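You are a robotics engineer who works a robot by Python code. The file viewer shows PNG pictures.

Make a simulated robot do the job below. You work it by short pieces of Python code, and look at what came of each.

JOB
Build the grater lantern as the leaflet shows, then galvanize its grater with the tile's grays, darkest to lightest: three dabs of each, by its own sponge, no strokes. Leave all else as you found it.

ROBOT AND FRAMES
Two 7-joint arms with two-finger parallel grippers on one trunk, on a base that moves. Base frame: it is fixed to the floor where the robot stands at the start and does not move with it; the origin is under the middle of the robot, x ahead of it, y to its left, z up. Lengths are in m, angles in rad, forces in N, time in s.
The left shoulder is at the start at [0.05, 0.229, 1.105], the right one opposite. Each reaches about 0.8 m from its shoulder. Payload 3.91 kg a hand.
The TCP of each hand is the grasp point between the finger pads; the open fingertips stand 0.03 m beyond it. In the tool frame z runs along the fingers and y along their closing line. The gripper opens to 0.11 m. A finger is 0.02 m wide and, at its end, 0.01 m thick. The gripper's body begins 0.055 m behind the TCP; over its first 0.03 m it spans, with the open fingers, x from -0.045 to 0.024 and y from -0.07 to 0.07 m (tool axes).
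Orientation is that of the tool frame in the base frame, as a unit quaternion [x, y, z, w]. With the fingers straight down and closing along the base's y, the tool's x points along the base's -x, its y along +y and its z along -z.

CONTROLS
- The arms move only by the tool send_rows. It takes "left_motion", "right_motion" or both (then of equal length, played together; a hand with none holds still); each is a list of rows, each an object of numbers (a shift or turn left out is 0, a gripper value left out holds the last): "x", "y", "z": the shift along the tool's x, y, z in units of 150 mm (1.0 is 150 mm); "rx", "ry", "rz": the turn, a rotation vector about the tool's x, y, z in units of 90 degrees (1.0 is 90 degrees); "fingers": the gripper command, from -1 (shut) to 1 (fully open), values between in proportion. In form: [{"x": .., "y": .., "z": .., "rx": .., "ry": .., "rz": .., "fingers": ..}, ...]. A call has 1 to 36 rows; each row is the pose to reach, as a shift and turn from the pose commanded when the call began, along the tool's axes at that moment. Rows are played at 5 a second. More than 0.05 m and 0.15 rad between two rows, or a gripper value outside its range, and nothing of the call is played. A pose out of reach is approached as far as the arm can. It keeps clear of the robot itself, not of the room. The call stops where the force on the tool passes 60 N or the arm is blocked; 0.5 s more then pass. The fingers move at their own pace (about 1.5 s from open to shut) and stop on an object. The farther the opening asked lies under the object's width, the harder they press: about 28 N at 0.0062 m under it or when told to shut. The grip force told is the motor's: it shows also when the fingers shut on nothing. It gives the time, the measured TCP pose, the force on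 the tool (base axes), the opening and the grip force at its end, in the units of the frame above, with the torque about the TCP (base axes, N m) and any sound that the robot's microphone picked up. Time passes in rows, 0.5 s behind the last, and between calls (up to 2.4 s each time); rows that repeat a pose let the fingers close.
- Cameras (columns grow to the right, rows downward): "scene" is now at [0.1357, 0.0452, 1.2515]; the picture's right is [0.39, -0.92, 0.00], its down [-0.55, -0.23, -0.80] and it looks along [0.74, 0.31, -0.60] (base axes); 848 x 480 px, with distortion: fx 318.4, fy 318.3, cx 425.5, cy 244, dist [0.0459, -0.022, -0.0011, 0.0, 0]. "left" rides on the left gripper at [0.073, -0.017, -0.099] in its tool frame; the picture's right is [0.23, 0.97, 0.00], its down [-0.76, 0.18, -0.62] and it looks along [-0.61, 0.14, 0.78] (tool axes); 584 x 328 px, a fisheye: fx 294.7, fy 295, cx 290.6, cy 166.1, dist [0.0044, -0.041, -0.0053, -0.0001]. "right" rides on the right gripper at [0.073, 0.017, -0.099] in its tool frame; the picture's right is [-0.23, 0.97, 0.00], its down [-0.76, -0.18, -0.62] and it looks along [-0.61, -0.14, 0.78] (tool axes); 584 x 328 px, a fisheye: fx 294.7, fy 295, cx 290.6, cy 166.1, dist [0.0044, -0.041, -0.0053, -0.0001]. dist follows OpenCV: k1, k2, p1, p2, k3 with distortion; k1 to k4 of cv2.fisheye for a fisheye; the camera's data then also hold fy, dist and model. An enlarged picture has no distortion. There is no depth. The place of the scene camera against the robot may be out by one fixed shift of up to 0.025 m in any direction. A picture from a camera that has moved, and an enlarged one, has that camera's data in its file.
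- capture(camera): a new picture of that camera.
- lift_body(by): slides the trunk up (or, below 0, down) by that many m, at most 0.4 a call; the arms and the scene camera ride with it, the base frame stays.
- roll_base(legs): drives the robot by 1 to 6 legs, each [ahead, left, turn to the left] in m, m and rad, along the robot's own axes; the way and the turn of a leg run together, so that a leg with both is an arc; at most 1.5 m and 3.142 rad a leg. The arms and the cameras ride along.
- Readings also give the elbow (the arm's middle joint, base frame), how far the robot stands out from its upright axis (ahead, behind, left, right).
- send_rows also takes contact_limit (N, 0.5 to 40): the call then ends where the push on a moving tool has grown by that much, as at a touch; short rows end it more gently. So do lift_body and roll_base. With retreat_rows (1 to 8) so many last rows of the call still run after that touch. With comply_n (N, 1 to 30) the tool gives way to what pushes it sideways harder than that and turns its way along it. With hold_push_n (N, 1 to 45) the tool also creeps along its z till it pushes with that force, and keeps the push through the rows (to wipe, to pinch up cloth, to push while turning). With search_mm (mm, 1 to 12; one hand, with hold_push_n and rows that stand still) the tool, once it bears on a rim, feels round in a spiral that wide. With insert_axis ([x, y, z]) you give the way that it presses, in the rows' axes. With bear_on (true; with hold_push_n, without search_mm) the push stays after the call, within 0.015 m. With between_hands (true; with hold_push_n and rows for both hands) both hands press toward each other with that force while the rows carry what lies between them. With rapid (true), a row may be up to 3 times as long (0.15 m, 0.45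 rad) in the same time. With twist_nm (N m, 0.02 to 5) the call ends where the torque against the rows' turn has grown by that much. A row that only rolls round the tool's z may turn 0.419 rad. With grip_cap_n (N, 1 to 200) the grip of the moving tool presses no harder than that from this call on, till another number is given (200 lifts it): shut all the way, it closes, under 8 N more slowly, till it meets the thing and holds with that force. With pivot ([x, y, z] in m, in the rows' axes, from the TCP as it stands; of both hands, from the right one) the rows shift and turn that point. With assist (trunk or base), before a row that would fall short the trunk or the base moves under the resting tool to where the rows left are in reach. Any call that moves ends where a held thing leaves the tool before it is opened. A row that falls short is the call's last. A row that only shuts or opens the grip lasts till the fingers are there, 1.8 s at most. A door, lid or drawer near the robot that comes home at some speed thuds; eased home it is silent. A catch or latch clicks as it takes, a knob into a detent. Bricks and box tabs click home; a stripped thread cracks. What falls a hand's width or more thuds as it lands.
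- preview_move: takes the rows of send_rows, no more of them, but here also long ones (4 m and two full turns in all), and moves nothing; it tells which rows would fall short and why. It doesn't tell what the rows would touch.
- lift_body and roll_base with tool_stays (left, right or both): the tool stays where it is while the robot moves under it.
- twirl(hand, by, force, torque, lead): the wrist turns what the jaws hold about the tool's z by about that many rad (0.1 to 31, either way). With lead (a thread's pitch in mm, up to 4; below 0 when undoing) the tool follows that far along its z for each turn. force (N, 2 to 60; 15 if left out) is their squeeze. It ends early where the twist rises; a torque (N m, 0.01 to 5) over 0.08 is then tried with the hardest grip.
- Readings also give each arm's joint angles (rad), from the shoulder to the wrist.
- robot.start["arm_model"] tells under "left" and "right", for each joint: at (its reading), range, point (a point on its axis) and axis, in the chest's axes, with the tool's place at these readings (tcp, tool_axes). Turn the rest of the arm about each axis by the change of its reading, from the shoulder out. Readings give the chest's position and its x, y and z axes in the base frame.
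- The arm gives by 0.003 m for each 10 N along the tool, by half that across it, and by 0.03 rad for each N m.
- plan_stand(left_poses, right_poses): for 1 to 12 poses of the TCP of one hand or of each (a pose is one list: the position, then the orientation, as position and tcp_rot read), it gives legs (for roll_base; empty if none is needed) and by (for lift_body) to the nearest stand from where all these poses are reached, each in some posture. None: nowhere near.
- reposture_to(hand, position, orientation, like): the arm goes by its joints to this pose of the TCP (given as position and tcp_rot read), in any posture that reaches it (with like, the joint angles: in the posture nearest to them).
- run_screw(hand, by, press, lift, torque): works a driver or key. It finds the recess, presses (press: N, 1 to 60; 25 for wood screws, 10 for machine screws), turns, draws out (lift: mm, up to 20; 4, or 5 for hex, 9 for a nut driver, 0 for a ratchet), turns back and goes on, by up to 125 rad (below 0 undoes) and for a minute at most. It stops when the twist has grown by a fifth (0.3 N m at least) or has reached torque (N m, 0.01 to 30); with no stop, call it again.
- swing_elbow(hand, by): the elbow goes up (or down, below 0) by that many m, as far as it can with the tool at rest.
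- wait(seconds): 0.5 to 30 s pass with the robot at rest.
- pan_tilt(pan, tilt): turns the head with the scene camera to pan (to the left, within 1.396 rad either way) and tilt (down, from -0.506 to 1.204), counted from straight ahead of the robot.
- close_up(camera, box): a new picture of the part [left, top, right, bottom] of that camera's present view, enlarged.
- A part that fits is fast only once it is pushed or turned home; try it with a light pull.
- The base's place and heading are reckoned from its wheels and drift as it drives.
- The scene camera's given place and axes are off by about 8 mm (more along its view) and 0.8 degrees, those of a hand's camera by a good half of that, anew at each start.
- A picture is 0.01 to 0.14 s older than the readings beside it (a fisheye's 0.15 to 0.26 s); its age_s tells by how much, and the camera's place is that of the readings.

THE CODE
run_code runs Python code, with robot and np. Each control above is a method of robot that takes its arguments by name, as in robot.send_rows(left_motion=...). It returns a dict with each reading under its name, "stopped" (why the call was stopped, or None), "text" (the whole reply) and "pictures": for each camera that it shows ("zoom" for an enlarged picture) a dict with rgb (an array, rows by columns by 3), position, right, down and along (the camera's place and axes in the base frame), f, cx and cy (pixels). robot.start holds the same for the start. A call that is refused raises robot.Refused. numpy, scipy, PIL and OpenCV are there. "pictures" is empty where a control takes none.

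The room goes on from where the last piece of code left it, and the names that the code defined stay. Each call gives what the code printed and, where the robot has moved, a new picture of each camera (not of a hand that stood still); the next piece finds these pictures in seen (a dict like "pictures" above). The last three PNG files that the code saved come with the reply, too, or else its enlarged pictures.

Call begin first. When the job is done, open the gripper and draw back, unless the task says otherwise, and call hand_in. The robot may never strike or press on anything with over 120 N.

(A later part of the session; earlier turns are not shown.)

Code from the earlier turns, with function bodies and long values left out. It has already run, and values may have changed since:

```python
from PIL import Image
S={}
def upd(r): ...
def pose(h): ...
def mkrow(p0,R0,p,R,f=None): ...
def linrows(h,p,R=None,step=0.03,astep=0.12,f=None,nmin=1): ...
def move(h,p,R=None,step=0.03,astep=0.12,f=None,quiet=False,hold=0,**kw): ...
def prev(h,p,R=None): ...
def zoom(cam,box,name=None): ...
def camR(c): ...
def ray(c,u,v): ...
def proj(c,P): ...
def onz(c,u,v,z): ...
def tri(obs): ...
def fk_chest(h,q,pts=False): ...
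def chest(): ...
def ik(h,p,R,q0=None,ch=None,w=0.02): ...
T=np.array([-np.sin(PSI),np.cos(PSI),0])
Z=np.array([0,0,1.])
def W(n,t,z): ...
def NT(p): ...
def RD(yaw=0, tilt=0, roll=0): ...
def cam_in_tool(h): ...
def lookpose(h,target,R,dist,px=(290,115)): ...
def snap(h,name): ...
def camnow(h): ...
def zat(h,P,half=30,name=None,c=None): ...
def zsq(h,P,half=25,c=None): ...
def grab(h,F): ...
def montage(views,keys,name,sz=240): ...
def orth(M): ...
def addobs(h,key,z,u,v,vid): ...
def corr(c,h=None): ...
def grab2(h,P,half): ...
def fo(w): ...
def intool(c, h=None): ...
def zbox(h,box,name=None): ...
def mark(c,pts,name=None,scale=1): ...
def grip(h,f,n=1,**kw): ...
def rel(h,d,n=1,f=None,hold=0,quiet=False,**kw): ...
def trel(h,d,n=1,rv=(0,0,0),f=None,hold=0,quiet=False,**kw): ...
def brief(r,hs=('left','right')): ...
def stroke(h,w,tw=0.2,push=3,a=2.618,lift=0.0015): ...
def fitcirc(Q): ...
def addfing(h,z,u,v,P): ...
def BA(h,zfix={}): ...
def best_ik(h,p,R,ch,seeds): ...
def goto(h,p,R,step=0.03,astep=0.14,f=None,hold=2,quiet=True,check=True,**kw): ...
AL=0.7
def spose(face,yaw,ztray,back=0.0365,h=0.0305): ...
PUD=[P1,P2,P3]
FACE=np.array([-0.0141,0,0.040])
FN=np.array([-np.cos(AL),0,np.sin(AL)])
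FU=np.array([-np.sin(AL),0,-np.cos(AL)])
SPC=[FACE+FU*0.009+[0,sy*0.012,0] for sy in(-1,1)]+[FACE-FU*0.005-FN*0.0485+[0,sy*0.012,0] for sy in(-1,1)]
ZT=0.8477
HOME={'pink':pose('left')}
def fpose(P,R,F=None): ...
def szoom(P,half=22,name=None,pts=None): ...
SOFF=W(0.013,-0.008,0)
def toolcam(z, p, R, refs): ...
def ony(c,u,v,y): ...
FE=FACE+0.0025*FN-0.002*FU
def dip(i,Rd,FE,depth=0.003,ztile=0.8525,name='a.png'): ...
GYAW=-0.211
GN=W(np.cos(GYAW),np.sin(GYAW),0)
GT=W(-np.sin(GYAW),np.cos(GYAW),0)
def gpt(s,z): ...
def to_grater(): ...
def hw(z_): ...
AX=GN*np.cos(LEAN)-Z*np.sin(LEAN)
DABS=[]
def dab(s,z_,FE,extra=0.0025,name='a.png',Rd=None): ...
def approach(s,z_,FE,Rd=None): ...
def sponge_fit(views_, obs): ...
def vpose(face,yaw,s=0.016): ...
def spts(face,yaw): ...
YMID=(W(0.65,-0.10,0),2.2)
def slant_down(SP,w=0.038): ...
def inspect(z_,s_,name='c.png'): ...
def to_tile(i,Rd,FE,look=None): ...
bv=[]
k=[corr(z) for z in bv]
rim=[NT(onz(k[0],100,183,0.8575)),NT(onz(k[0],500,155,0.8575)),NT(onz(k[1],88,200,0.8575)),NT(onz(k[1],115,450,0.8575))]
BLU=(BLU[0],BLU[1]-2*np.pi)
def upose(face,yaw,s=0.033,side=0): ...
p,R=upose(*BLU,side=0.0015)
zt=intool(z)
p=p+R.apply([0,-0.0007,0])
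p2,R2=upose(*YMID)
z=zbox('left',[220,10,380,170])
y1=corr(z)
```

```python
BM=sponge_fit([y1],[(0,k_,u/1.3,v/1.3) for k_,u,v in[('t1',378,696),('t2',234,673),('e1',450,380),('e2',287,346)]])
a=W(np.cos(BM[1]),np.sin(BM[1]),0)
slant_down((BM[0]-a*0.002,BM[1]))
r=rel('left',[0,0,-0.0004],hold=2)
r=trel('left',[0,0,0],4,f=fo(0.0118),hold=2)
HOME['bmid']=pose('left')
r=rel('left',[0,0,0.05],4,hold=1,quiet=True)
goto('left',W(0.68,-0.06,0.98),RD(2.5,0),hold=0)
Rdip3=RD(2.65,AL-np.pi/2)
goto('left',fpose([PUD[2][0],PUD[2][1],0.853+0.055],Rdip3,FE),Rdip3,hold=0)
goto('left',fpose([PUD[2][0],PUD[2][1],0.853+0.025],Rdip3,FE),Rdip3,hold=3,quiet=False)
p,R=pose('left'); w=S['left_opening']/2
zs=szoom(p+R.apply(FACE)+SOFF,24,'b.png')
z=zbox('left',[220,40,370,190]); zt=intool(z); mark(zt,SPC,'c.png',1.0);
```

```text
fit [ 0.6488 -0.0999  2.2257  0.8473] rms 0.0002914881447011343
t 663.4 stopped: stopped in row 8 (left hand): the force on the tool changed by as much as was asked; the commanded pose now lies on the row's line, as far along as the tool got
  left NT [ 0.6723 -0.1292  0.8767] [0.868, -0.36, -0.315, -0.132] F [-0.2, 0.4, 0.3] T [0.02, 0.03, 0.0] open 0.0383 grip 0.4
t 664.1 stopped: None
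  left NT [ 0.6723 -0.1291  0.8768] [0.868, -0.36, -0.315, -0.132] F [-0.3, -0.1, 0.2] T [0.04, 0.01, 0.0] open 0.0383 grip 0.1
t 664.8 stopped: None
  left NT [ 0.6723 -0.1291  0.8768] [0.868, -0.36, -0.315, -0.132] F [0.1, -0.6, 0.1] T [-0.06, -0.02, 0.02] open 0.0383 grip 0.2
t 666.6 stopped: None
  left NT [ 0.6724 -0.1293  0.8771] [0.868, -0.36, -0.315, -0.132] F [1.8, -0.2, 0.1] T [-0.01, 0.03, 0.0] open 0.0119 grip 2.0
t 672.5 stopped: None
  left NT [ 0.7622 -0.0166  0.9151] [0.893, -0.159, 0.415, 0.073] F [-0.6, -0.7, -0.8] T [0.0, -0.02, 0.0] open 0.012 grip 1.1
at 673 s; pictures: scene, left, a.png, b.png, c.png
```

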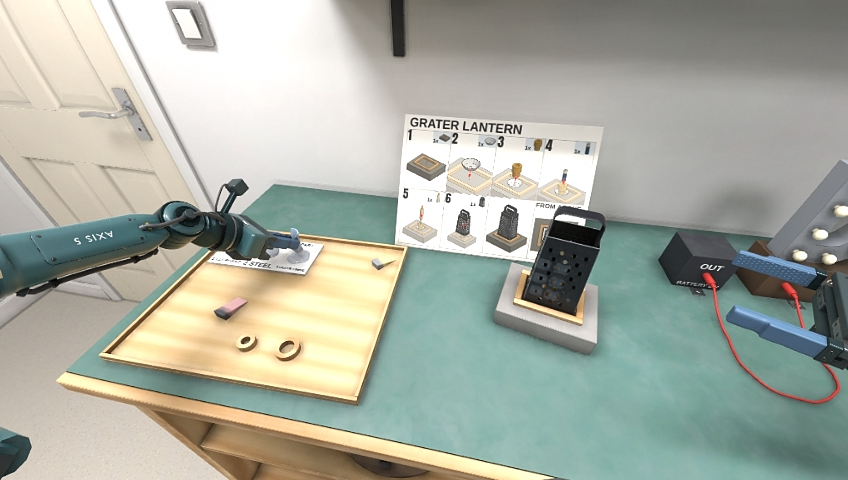

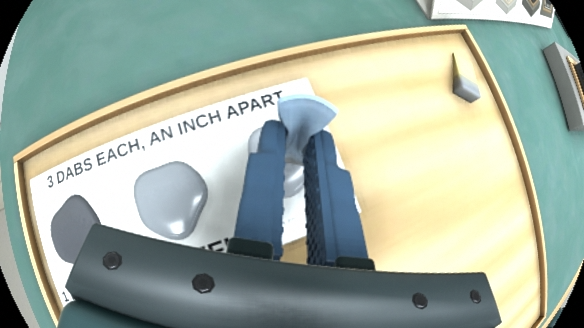

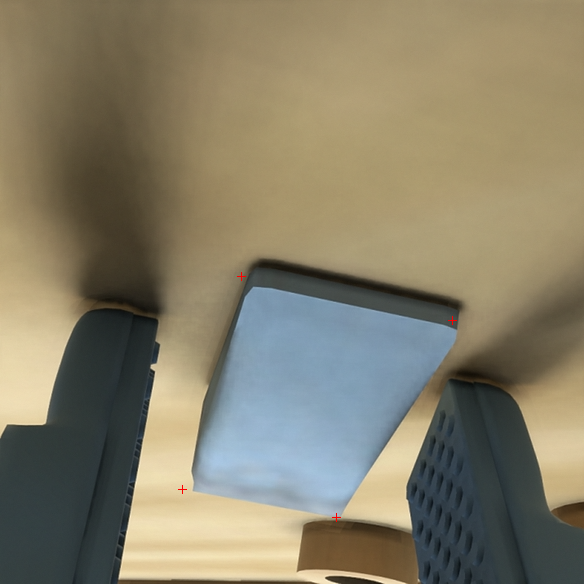

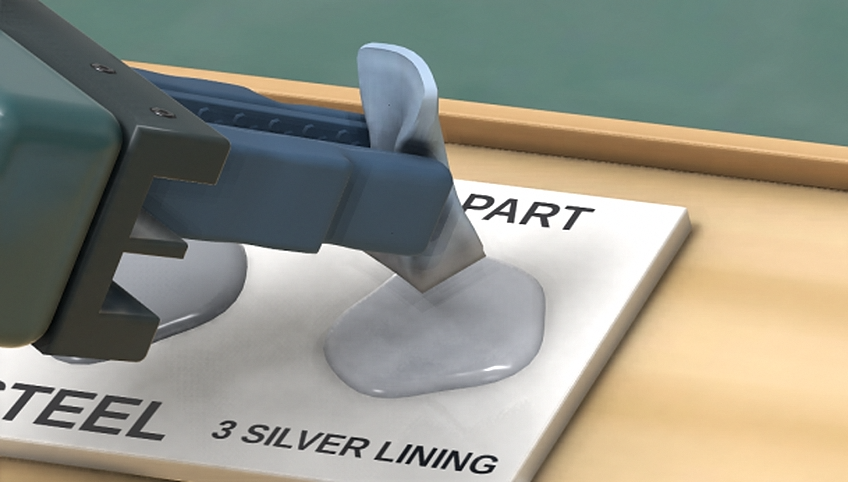

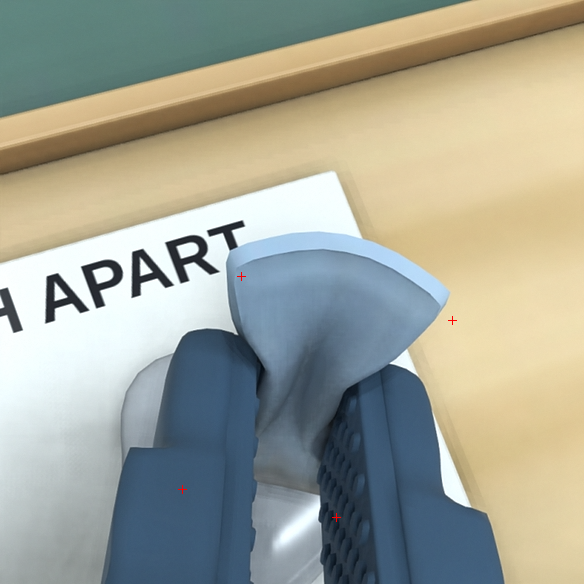

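```python
tc=toolcam(zs,p,R,[((454,165),(0.0094,w+0.009,0.0295)),((425,258),(-0.0094,w+0.009,0.0295))])
qs=[ony(tc,u,v,y) for u,v,y in[(423,294,0.012),(486,255,0.012),(362,250,-0.012)]]
for q in qs: print(q,'along',(q-FACE)@FN,'up',(q-FACE)@FU)
al=np.mean([(q-FACE)@FN for q in qs]); up=((qs[0]-FACE)@FU+(qs[1]-FACE)@FU)/2
FE3=FACE+al*FN+up*FU; print(al,up)
print(proj(tc,R.inv().apply(np.r_[PUD[2][:2],0.854]-p)))
dip(2,Rdip3,FE3,depth=0.004,ztile=0.856,name='b.png')
to_grater(); approach(-0.027,0.983,FE3)
z=zsq('right',gpt(-0.027,0.983)-0.025*GN,35); zc=corr(z); p,R=pose('left')
mark(zc,[p+R.apply(FE3+FU*su_*0.008+[0,sy*0.012,0]) for sy in(-1,1) for su_ in(-1,1)],'a.png');
```

```text
shift [-0.0092  0.008  -0.0028] [0.0012 0.0007 0.0005]
[-0.0203  0.012   0.0363] along 0.002319773230434236 up 0.006829412021328754
[-0.0096  0.012   0.0482] along 0.0018793934828103644 up -0.009178339297824377
[-0.0207 -0.012   0.037 ] along 0.00313010621468676 up 0.006540881045341028
0.00244309097597712 -0.0011744636382478115
[[447.7963 326.1854]]
t 675.2 stopped: None
  left NT [ 0.7614 -0.0153  0.8918] [0.892, -0.163, 0.414, 0.076] F [0.1, 0.8, 1.4] T [-0.04, -0.04, 0.0] open 0.0121 grip 1.5
mean [-0.2, -0.31, 1.32]
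face z 0.8527675537547095
at 687 s; pictures: scene, left, b.png, a.png
```

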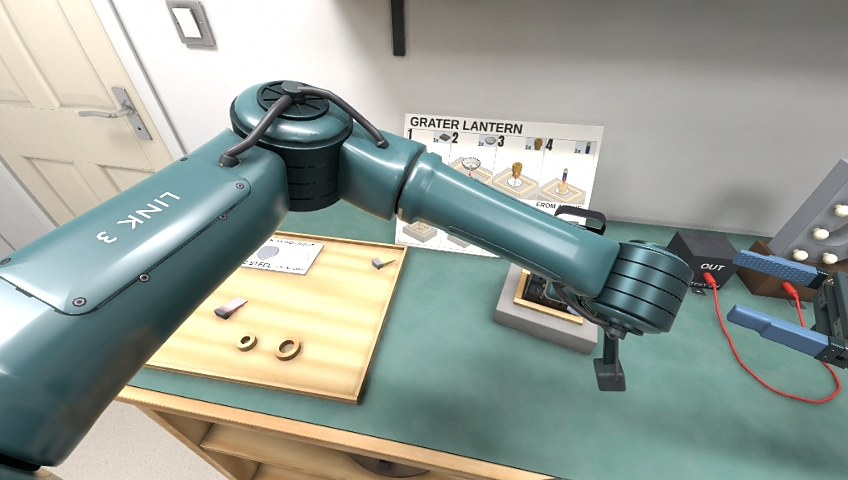

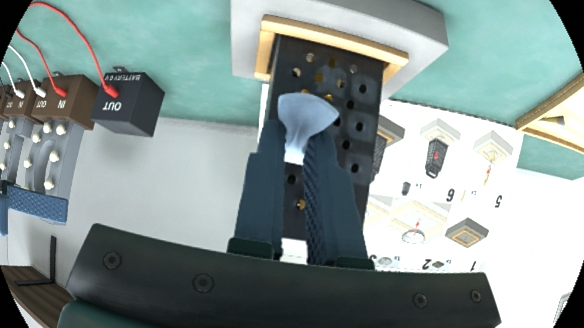

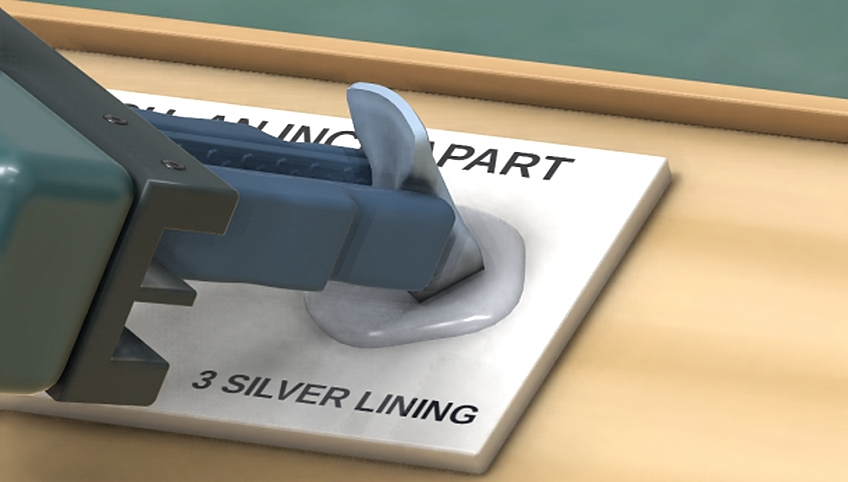

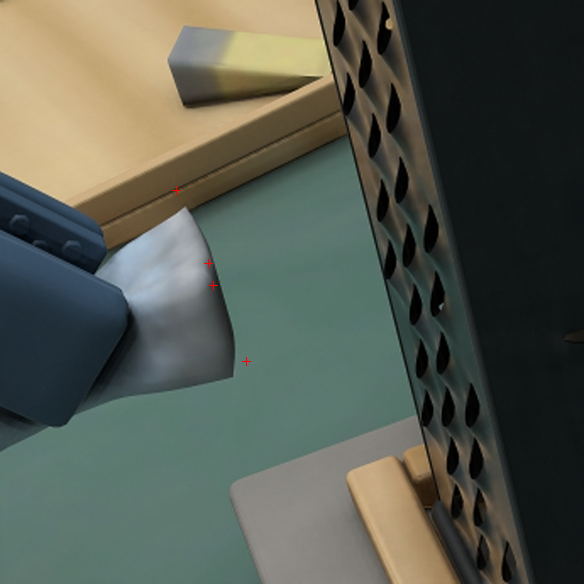

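```python
r=rel('left',-AX*0.02+GT*0.05,3,quiet=True)
to_tile(2,Rdip3,FE3)
dip(2,Rdip3,FE3,depth=0.006,ztile=0.856,name='b.png')
to_grater(); approach(-0.027,0.983,FE3)
z=zsq('right',gpt(-0.027,0.983)-0.025*GN,35); zc=corr(z); p,R=pose('left')
mark(zc,[p+R.apply(FE3+FU*su_*0.008+[0,sy*0.012,0]) for sy in(-1,1) for su_ in(-1,1)],'a.png');
```

```text
t 699.6 stopped: None
  left NT [ 0.763  -0.0155  0.8894] [0.892, -0.16, 0.416, 0.078] F [0.0, 0.4, 0.9] T [-0.01, -0.02, 0.04] open 0.012 grip 1.1
mean [0.06, -0.03, 1.57]
face z 0.8504741695278877
at 711 s; pictures: scene, b.png, a.png
```

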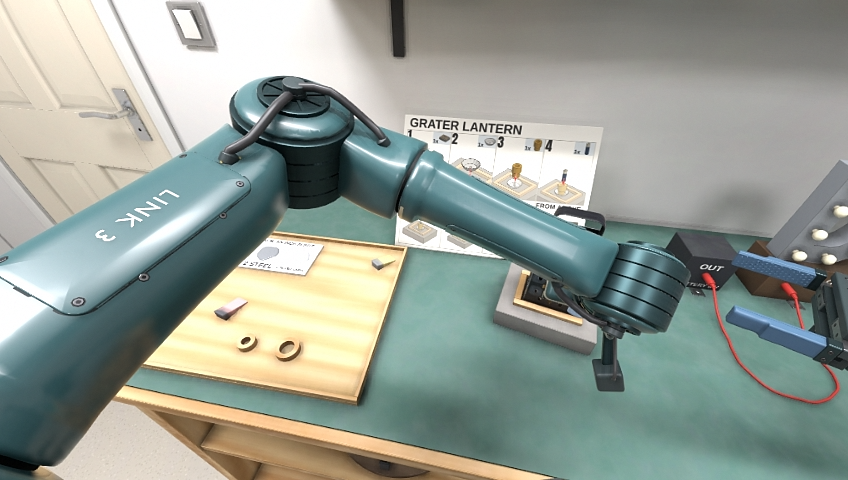

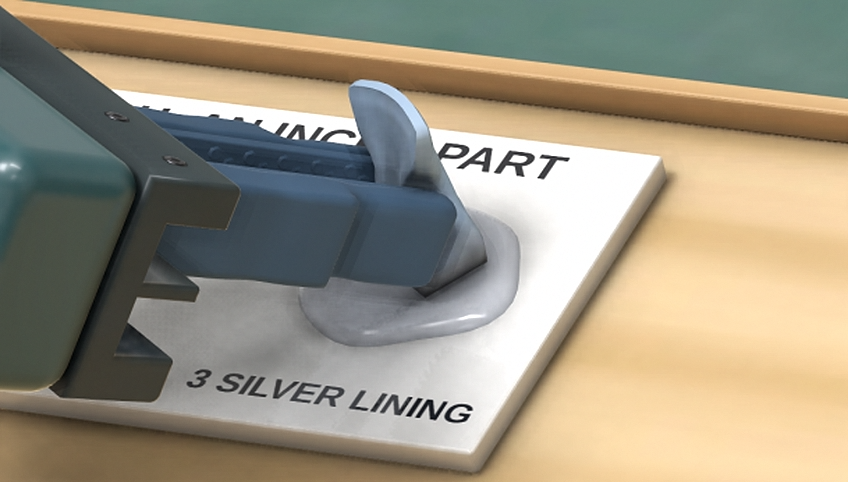

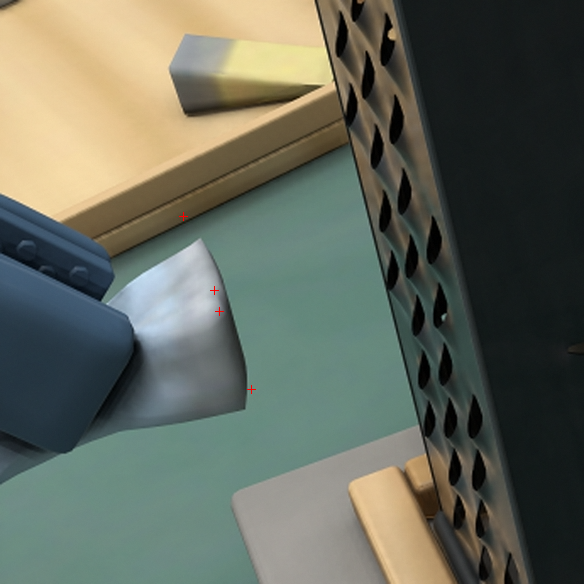

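```python
dab(-0.0268,0.983,FE3,extra=0.0022)
z=inspect(0.983,-0.027)
z=zbox('left',[120,55,260,215],'b.png')
```

```text
dab -0.0268 0.983 stopped None F [-0.64, 0.3, -0.17] off(in,s,z) [ 0.     -0.0008 -0.0001]
at 717 s; pictures: scene, left, a.png, c.png, b.png
```

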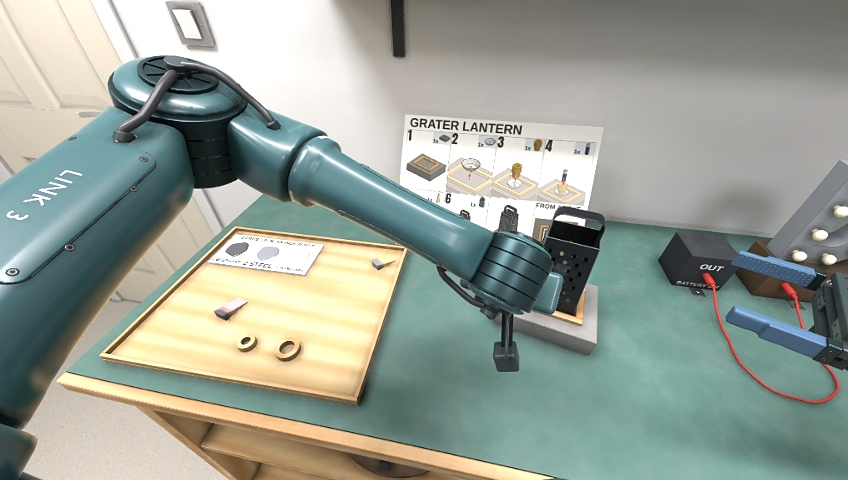

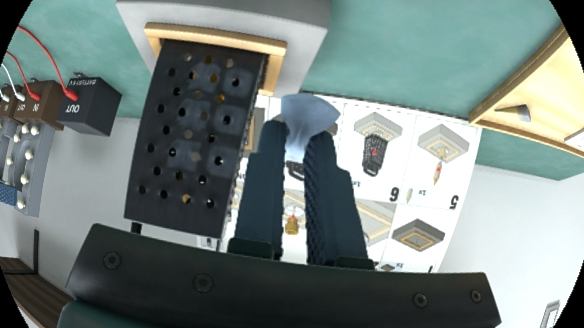

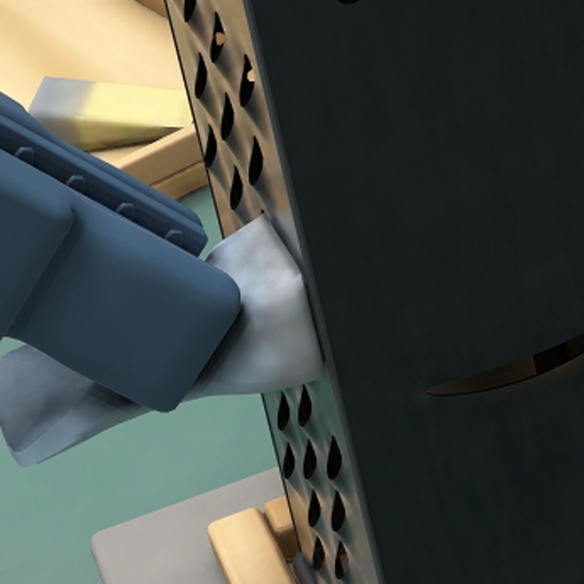

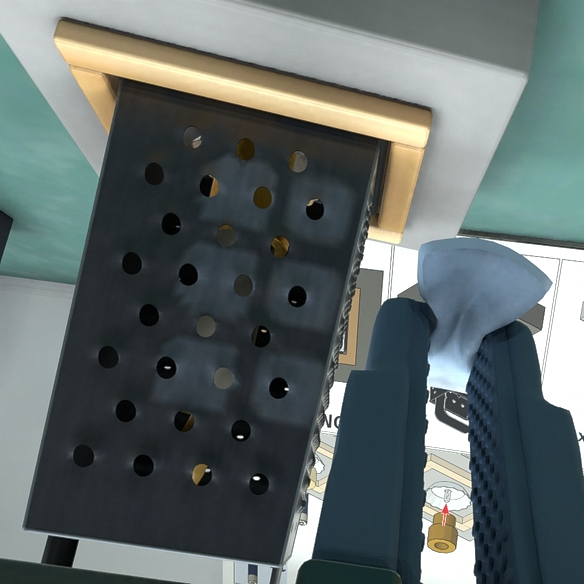

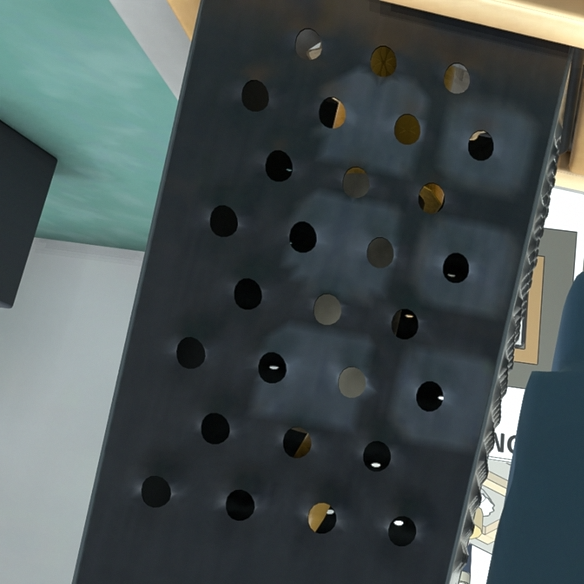

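```python
DABS.pop()
approach(-0.0268,0.983,FE3)
dab(-0.0268,0.983,FE3,extra=0.0045)
z=inspect(0.983,-0.027)
z=zbox('left',[120,55,260,215],'b.png')
```

```text
dab -0.0268 0.983 stopped None F [-1.5, -0.19, 0.11] off(in,s,z) [ 0.0033 -0.0004  0.0015]
at 725 s; pictures: scene, left, a.png, c.png, b.png
```

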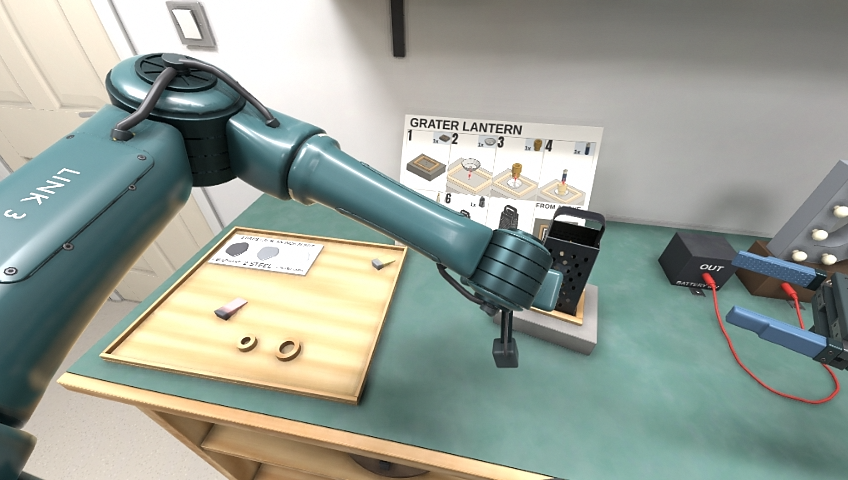

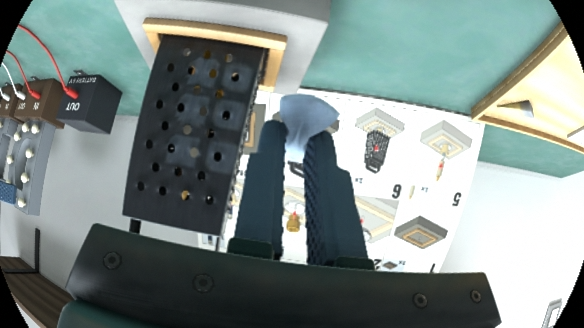

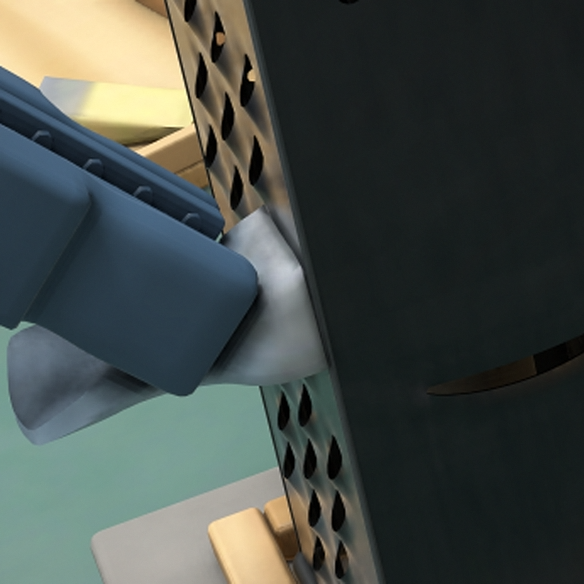

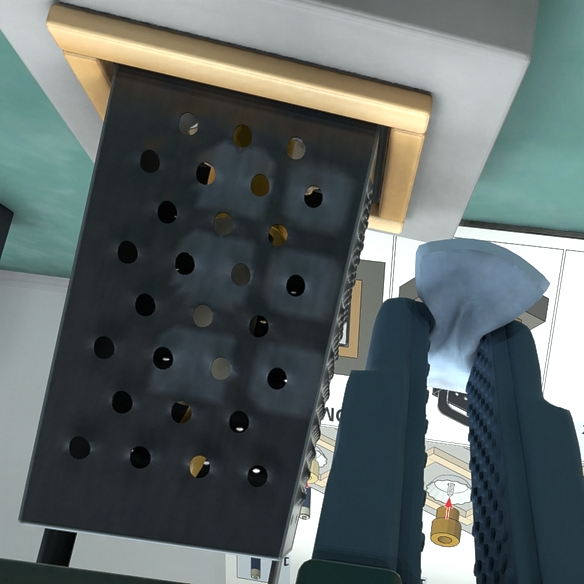

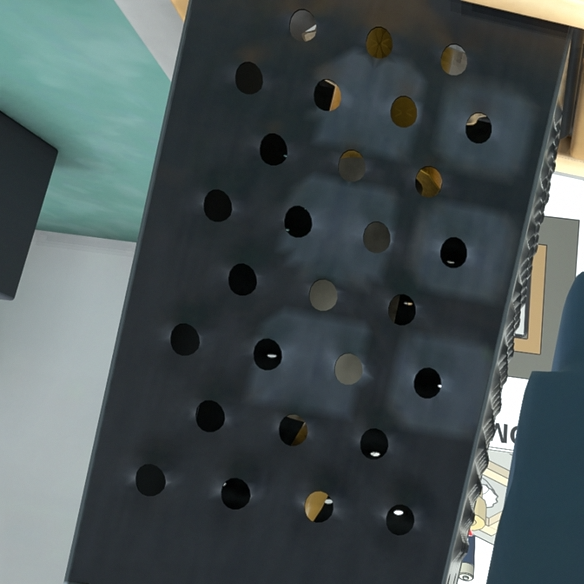

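```python
r=rel('left',-AX*0.03+GT*0.05,3,hold=2,quiet=True)
z=szoom(gpt(0,0.965)+SOFF,34); im=z['rgb'].astype(float); Image.fromarray(np.clip(im*2.2,0,255).astype(np.uint8)).save('a.png')
# show the sponge's face to the right camera
Rs=RD(-0.75,AL+0.25); P=W(0.64,-0.47,1.0)
prev('left',fpose(P,Rs,FE3),Rs)
r=goto('left',fpose(P,Rs,FE3),Rs,hold=3,quiet=False)
z=zsq('right',P,25); Image.fromarray(z['rgb']).save('b.png')
```

```text
every row is in reach
t 727.8 stopped: None
  left NT [ 0.6073 -0.4403  1.0117] [0.271, 0.848, -0.137, 0.435] F [-0.3, -0.8, 0.2] T [0.01, 0.0, -0.01] open 0.0117 grip 1.1
at 728 s; pictures: scene, left, a.png, b.png
```

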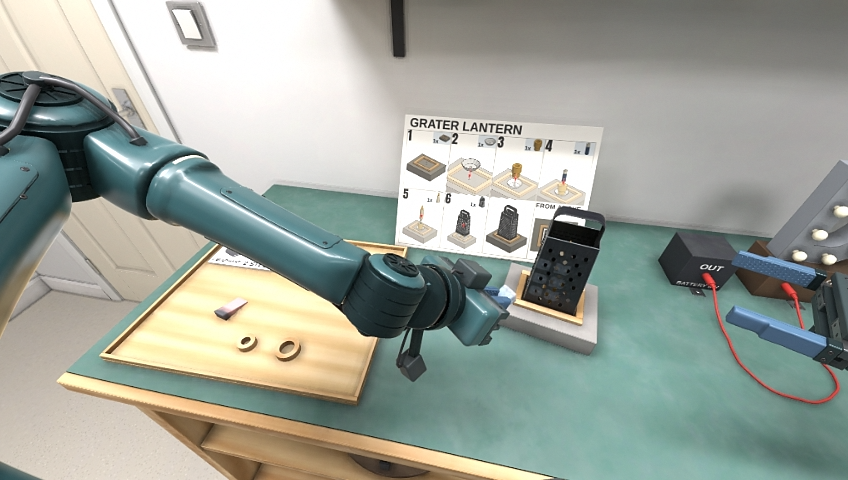

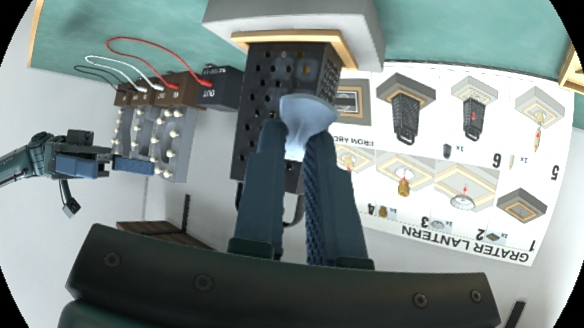

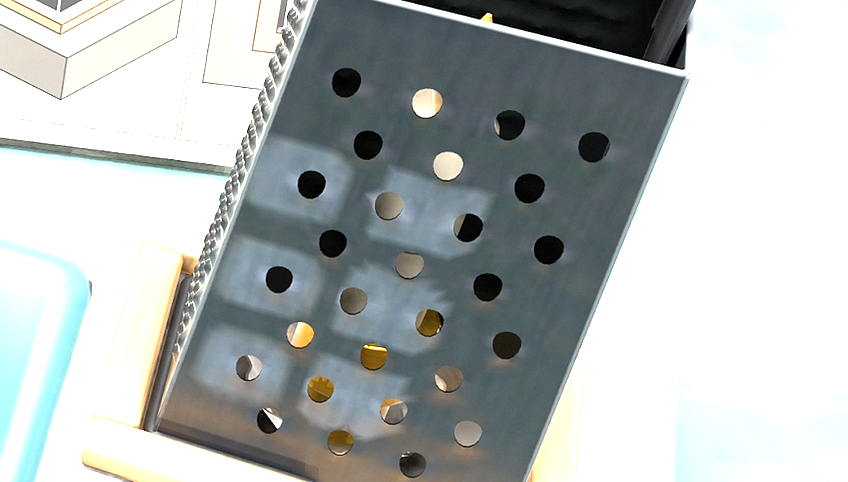

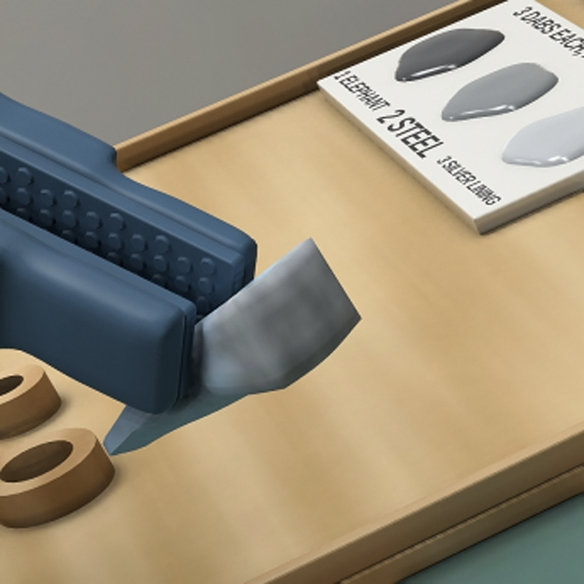

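```python
DABS.pop()
goto('left',W(0.62,-0.40,1.02),RD(GYAW,0.4),hold=0)
goto('left',W(0.65,-0.2,1.02),RD(1.2,0),hold=0)
goto('left',W(0.68,-0.06,1.0),RD(2.6,0),hold=0)
goto('left',fpose(PUD[2]*[1,1,0]+W(0,-0.05,0.853+0.04),Rdip3,FE3),Rdip3,hold=3)
z=zbox('left',[150,60,330,240]); zc=corr(z); mark(zc,[np.r_[PUD[2][:2],0.855]],'a.png',1.3)
p,R=pose('left'); zs=szoom(p+R.apply(FACE)+SOFF+T*0.02-Z*0.01,26,'b.png')
```

```text
at 737 s; pictures: scene, left, a.png, b.png
```

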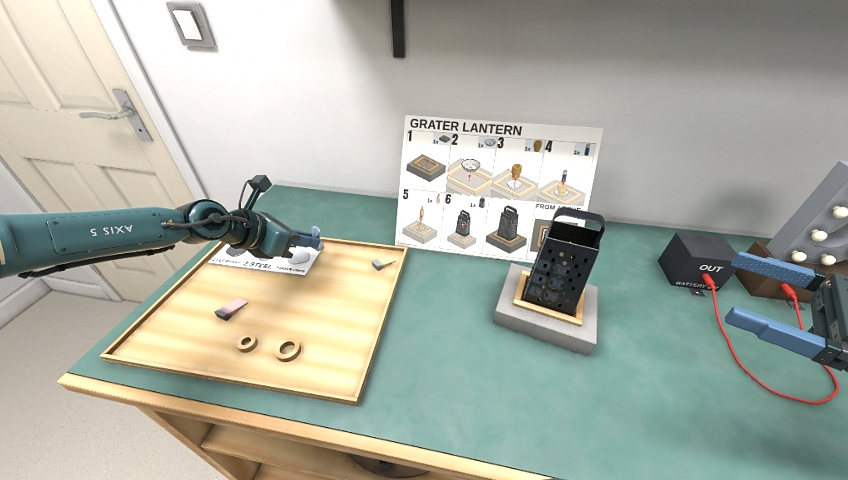

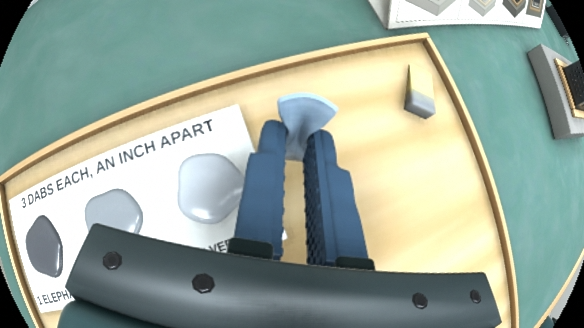

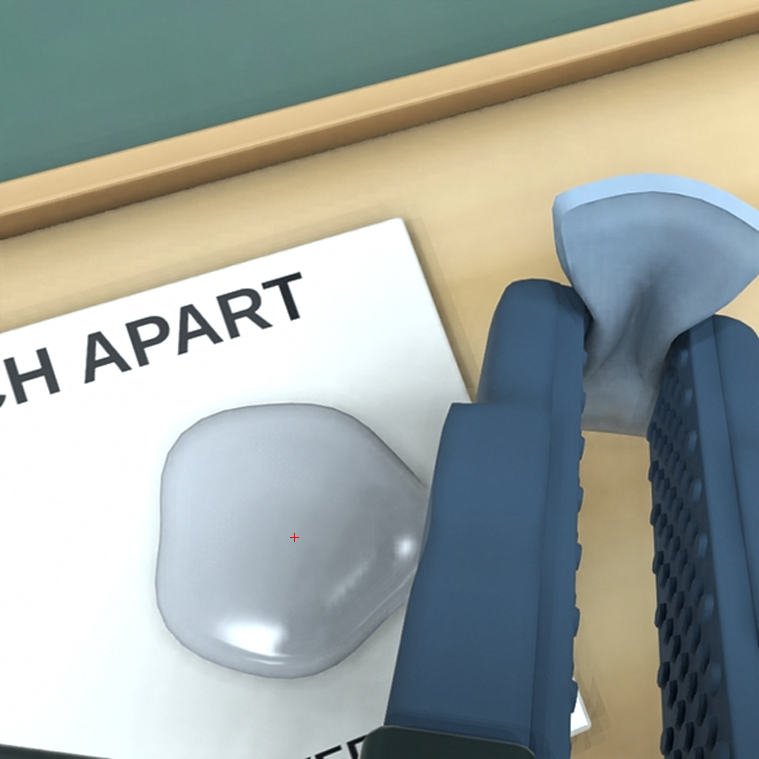

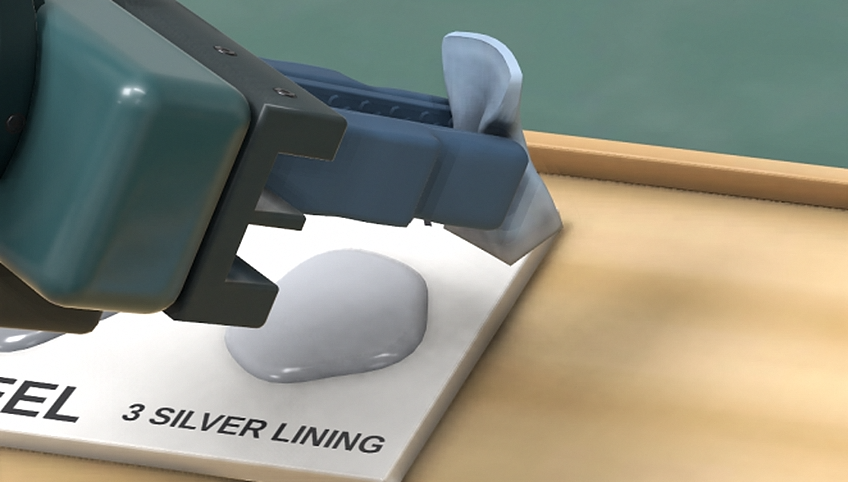

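```python
goto('left',fpose([PUD[2][0],PUD[2][1],0.853+0.025],Rdip3,FE3),Rdip3,hold=3)
p,R=pose('left'); z0=szoom(p+R.apply(FE3)+SOFF+Z*0.008,14)
pd=fpose([PUD[2][0],PUD[2][1],0.864],Rdip3,FE3)
r=move('left',pd,Rdip3,step=0.008,hold=2,quiet=True)
p,R=pose('left'); d=fpose([PUD[2][0],PUD[2][1],0.848],Rdip3,FE3)-p
r=rel('left',[0,0,d[2]],6,hold=8,contact_limit=4); print('mean',r.get('left_mean force'))
p,R=pose('left'); print('face z',(p+R.apply(FE3))[2])
z1=szoom(p+R.apply(FE3)+SOFF+Z*0.012,14)
r=rel('left',[0,0,0.012],4,quiet=True)
goto('left',fpose([PUD[2][0],PUD[2][1],0.853+0.025],Rdip3,FE3),Rdip3,hold=3)
p,R=pose('left'); z2=szoom(p+R.apply(FE3)+SOFF+Z*0.008,14)
Image.fromarray(np.hstack([z['rgb'][:,200:650] for z in(z0,z1,z2)])).save('a.png')
```

```text
t 741.5 stopped: None
  left NT [ 0.7633 -0.0155  0.8866] [0.892, -0.161, 0.415, 0.074] F [0.2, -0.2, 2.2] T [-0.03, -0.03, -0.02] open 0.0117 grip 1.0
mean [-0.25, 0.15, 2.0]
face z 0.847600204734879
at 744 s; pictures: scene, left, a.png
```

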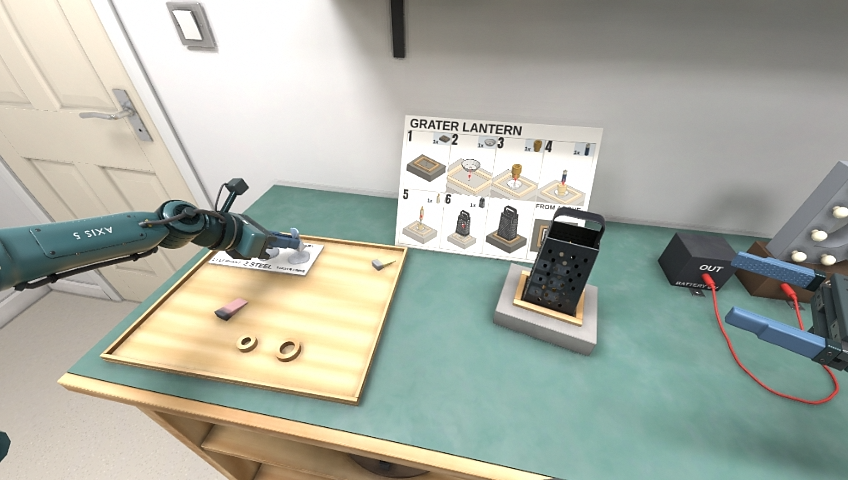

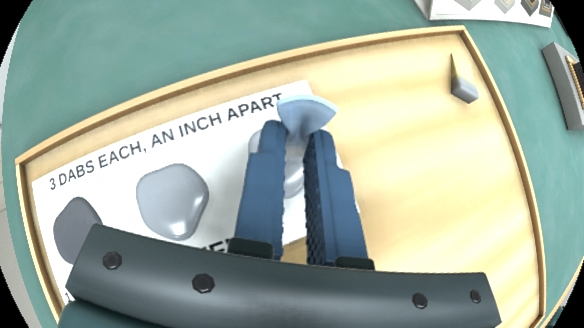

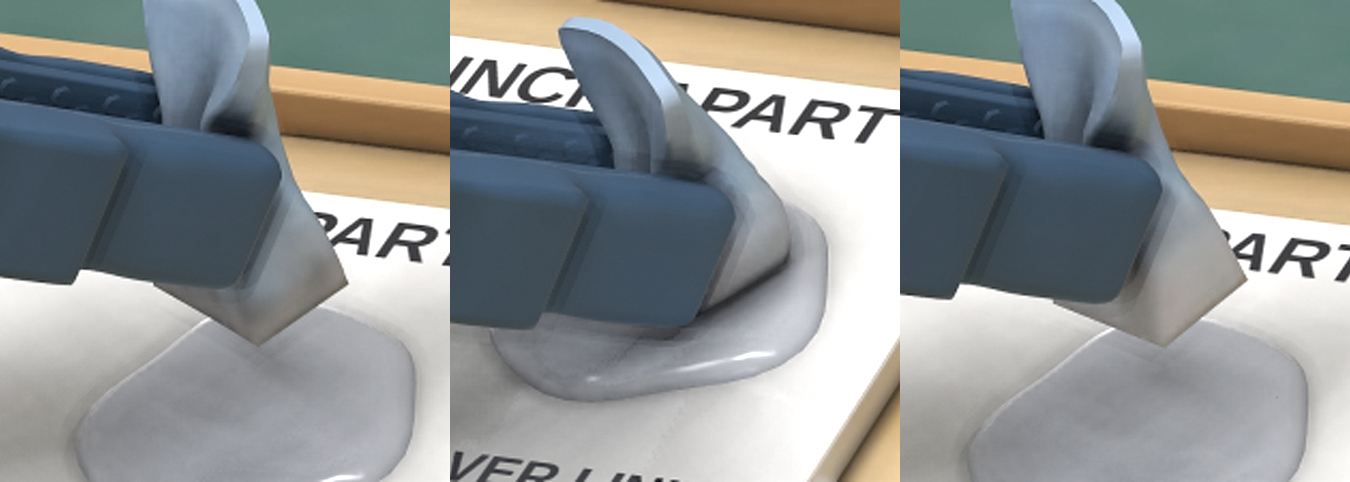

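```python
FE3=FE3-0.0008*FN-0.002*FU
to_grater(); approach(-0.0268,0.983,FE3)
dab(-0.0268,0.983,FE3,extra=0.0035)
z=inspect(0.983,-0.027)
z=zbox('left',[120,55,260,215],'b.png')
```

```text
dab -0.0268 0.983 stopped None F [-1.35, -0.04, -0.05] off(in,s,z) [0.004  0.0004 0.0004]
at 759 s; pictures: scene, left, a.png, c.png, b.png
```

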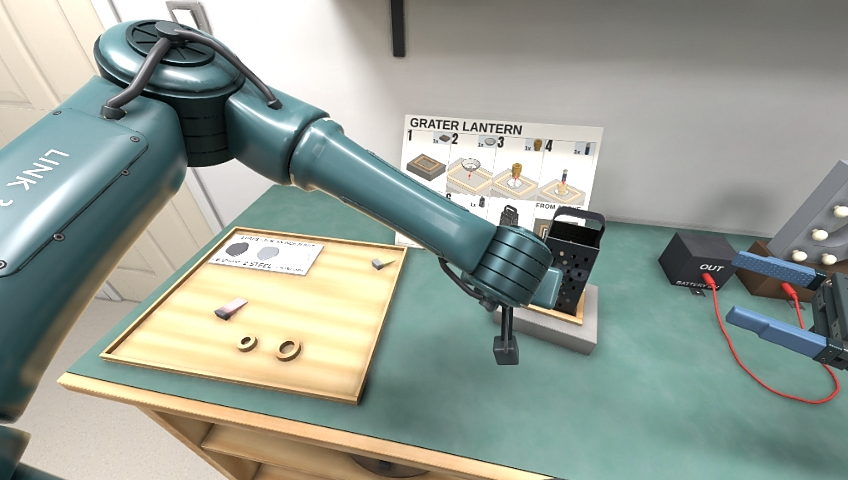

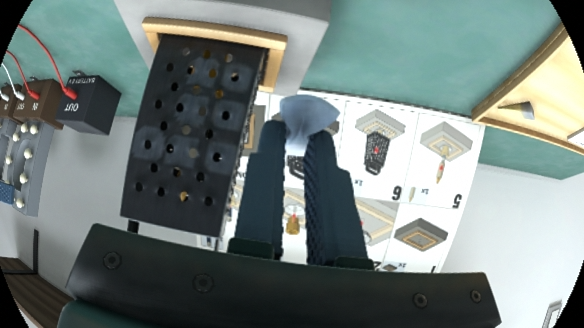

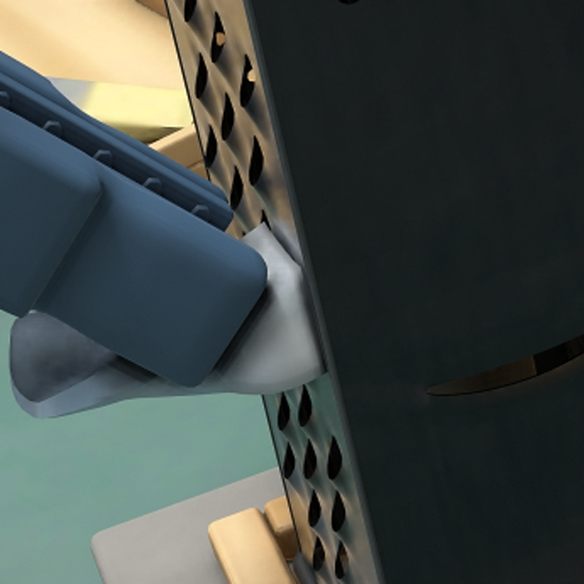

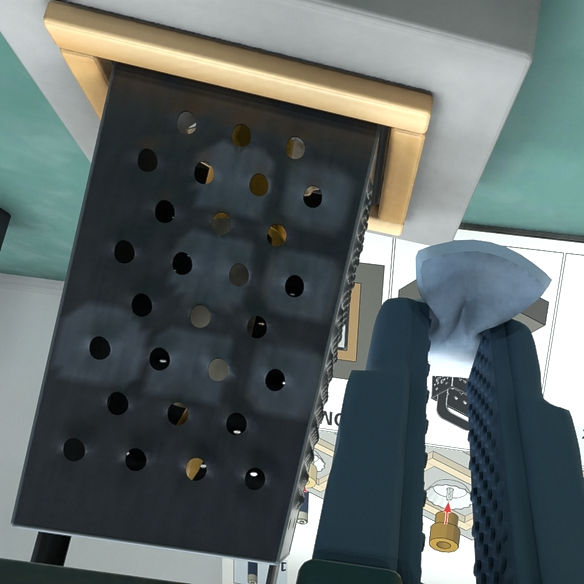

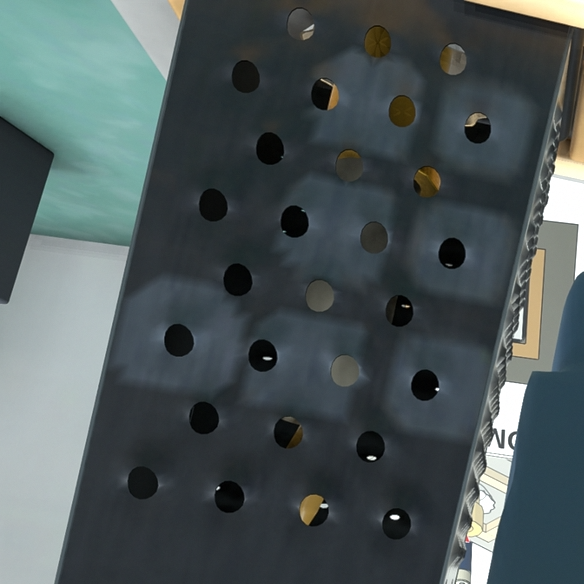

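```python
def deepdip(i,Rd,FE,zf=0.849):
    pd=fpose([PUD[i][0],PUD[i][1],0.864],Rd,FE)
    r=move('left',pd,Rd,step=0.008,hold=2,quiet=True)
    p,R=pose('left'); d=fpose([PUD[i][0],PUD[i][1],zf],Rd,FE)-p
    r=rel('left',[0,0,d[2]],6,hold=8,contact_limit=4,quiet=True); print('mean',r.get('left_mean force'),r['stopped'])
    p,R=pose('left'); print('face z',(p+R.apply(FE))[2])
    z1=szoom(p+R.apply(FE)+SOFF+Z*0.012,14)
    r=rel('left',[0,0,0.012],4,quiet=True)
    goto('left',fpose([PUD[i][0],PUD[i][1],0.853+0.025],Rd,FE),Rd,hold=3)
    p,R=pose('left'); z2=szoom(p+R.apply(FE)+SOFF+Z*0.008,14)
    Image.fromarray(np.hstack([z['rgb'][:,200:650] for z in(z1,z2)])).save('b.png')
    rel('left',[0,0,0.025],2,quiet=True)
to_tile(2,Rdip3,FE3); deepdip(2,Rdip3,FE3)
to_grater(); approach(-0.0275,0.953,FE3)
dab(-0.0275,0.953,FE3,extra=0.0032)
z=inspect(0.953,-0.027)
```

```text
mean [-0.3, 0.2, 1.36] None
face z 0.8482903566929125
dab -0.0275 0.953 stopped None F [-0.47, -0.11, 0.01] off(in,s,z) [ 0.0018 -0.0006 -0.0002]
at 791 s; pictures: scene, left, b.png, a.png, c.png
```

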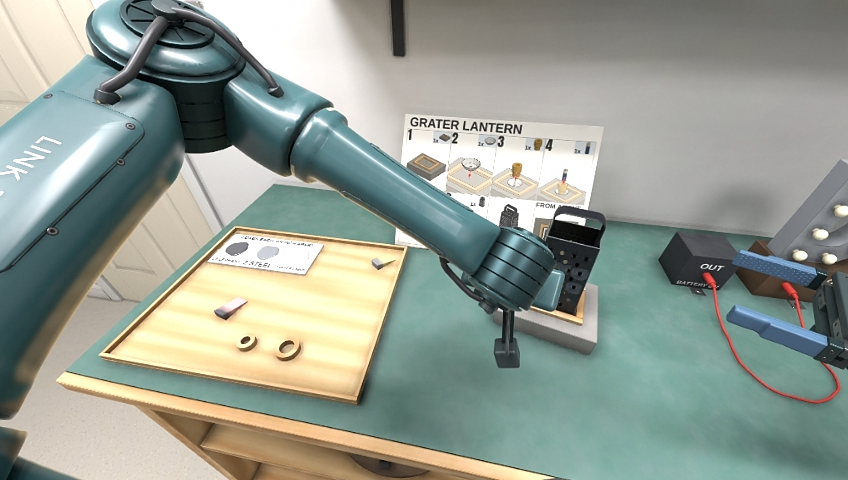

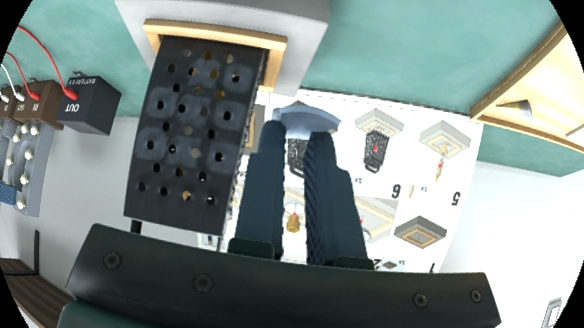

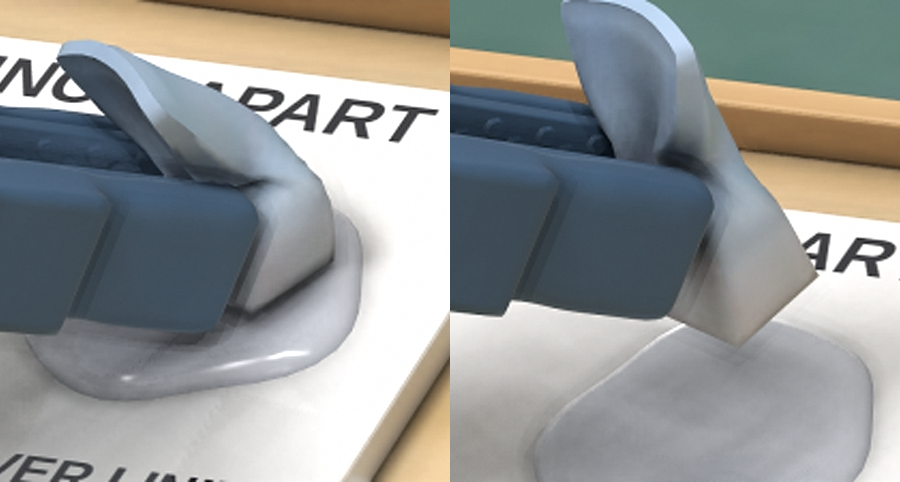

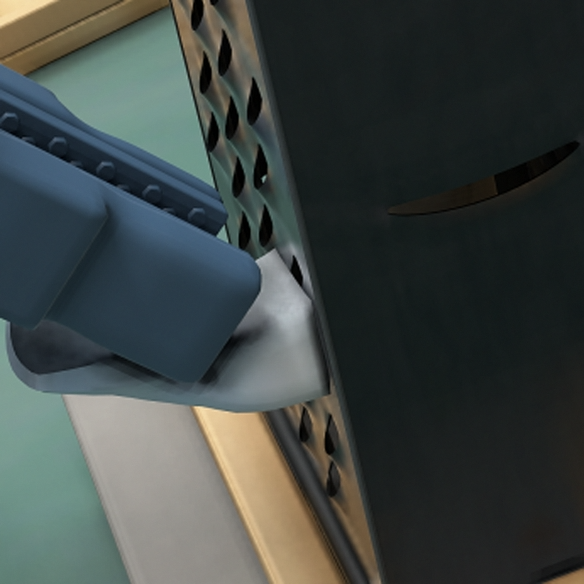

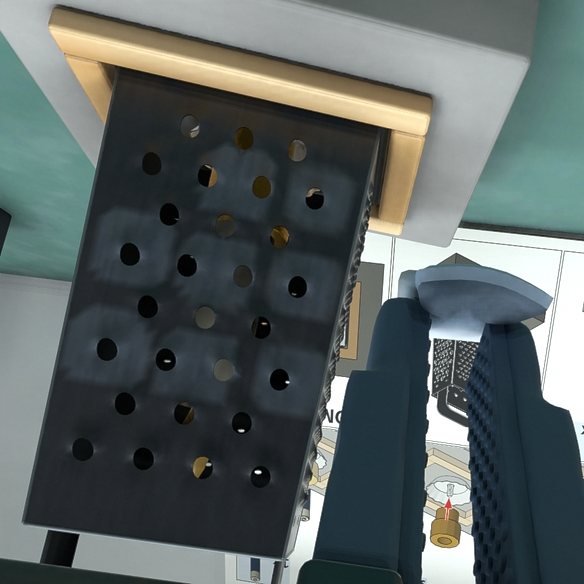

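```python
goto('left',W(0.62,-0.42,1.0),RD(GYAW,0.5),hold=0,step=0.02,astep=0.1)
goto('left',W(0.65,-0.2,0.97),RD(1.2,0.5),hold=0,step=0.02,astep=0.1)
p,R=HOME['bmid']
goto('left',p+[0,0,0.025],R,hold=3,step=0.02,astep=0.1,quiet=False)
z=szoom(p+SOFF,24,'a.png')
z=zbox('left',[220,40,370,190]); zt=intool(z); mark(zt,SPC,'c.png',1.0);
```

```text
t 798.5 stopped: None
  left NT [ 0.6717 -0.1293  0.9011] [0.867, -0.36, -0.317, -0.133] F [-0.3, -0.3, 0.2] T [0.0, -0.02, 0.0] open 0.0115 grip 0.6
at 799 s; pictures: scene, left, a.png, c.png
```

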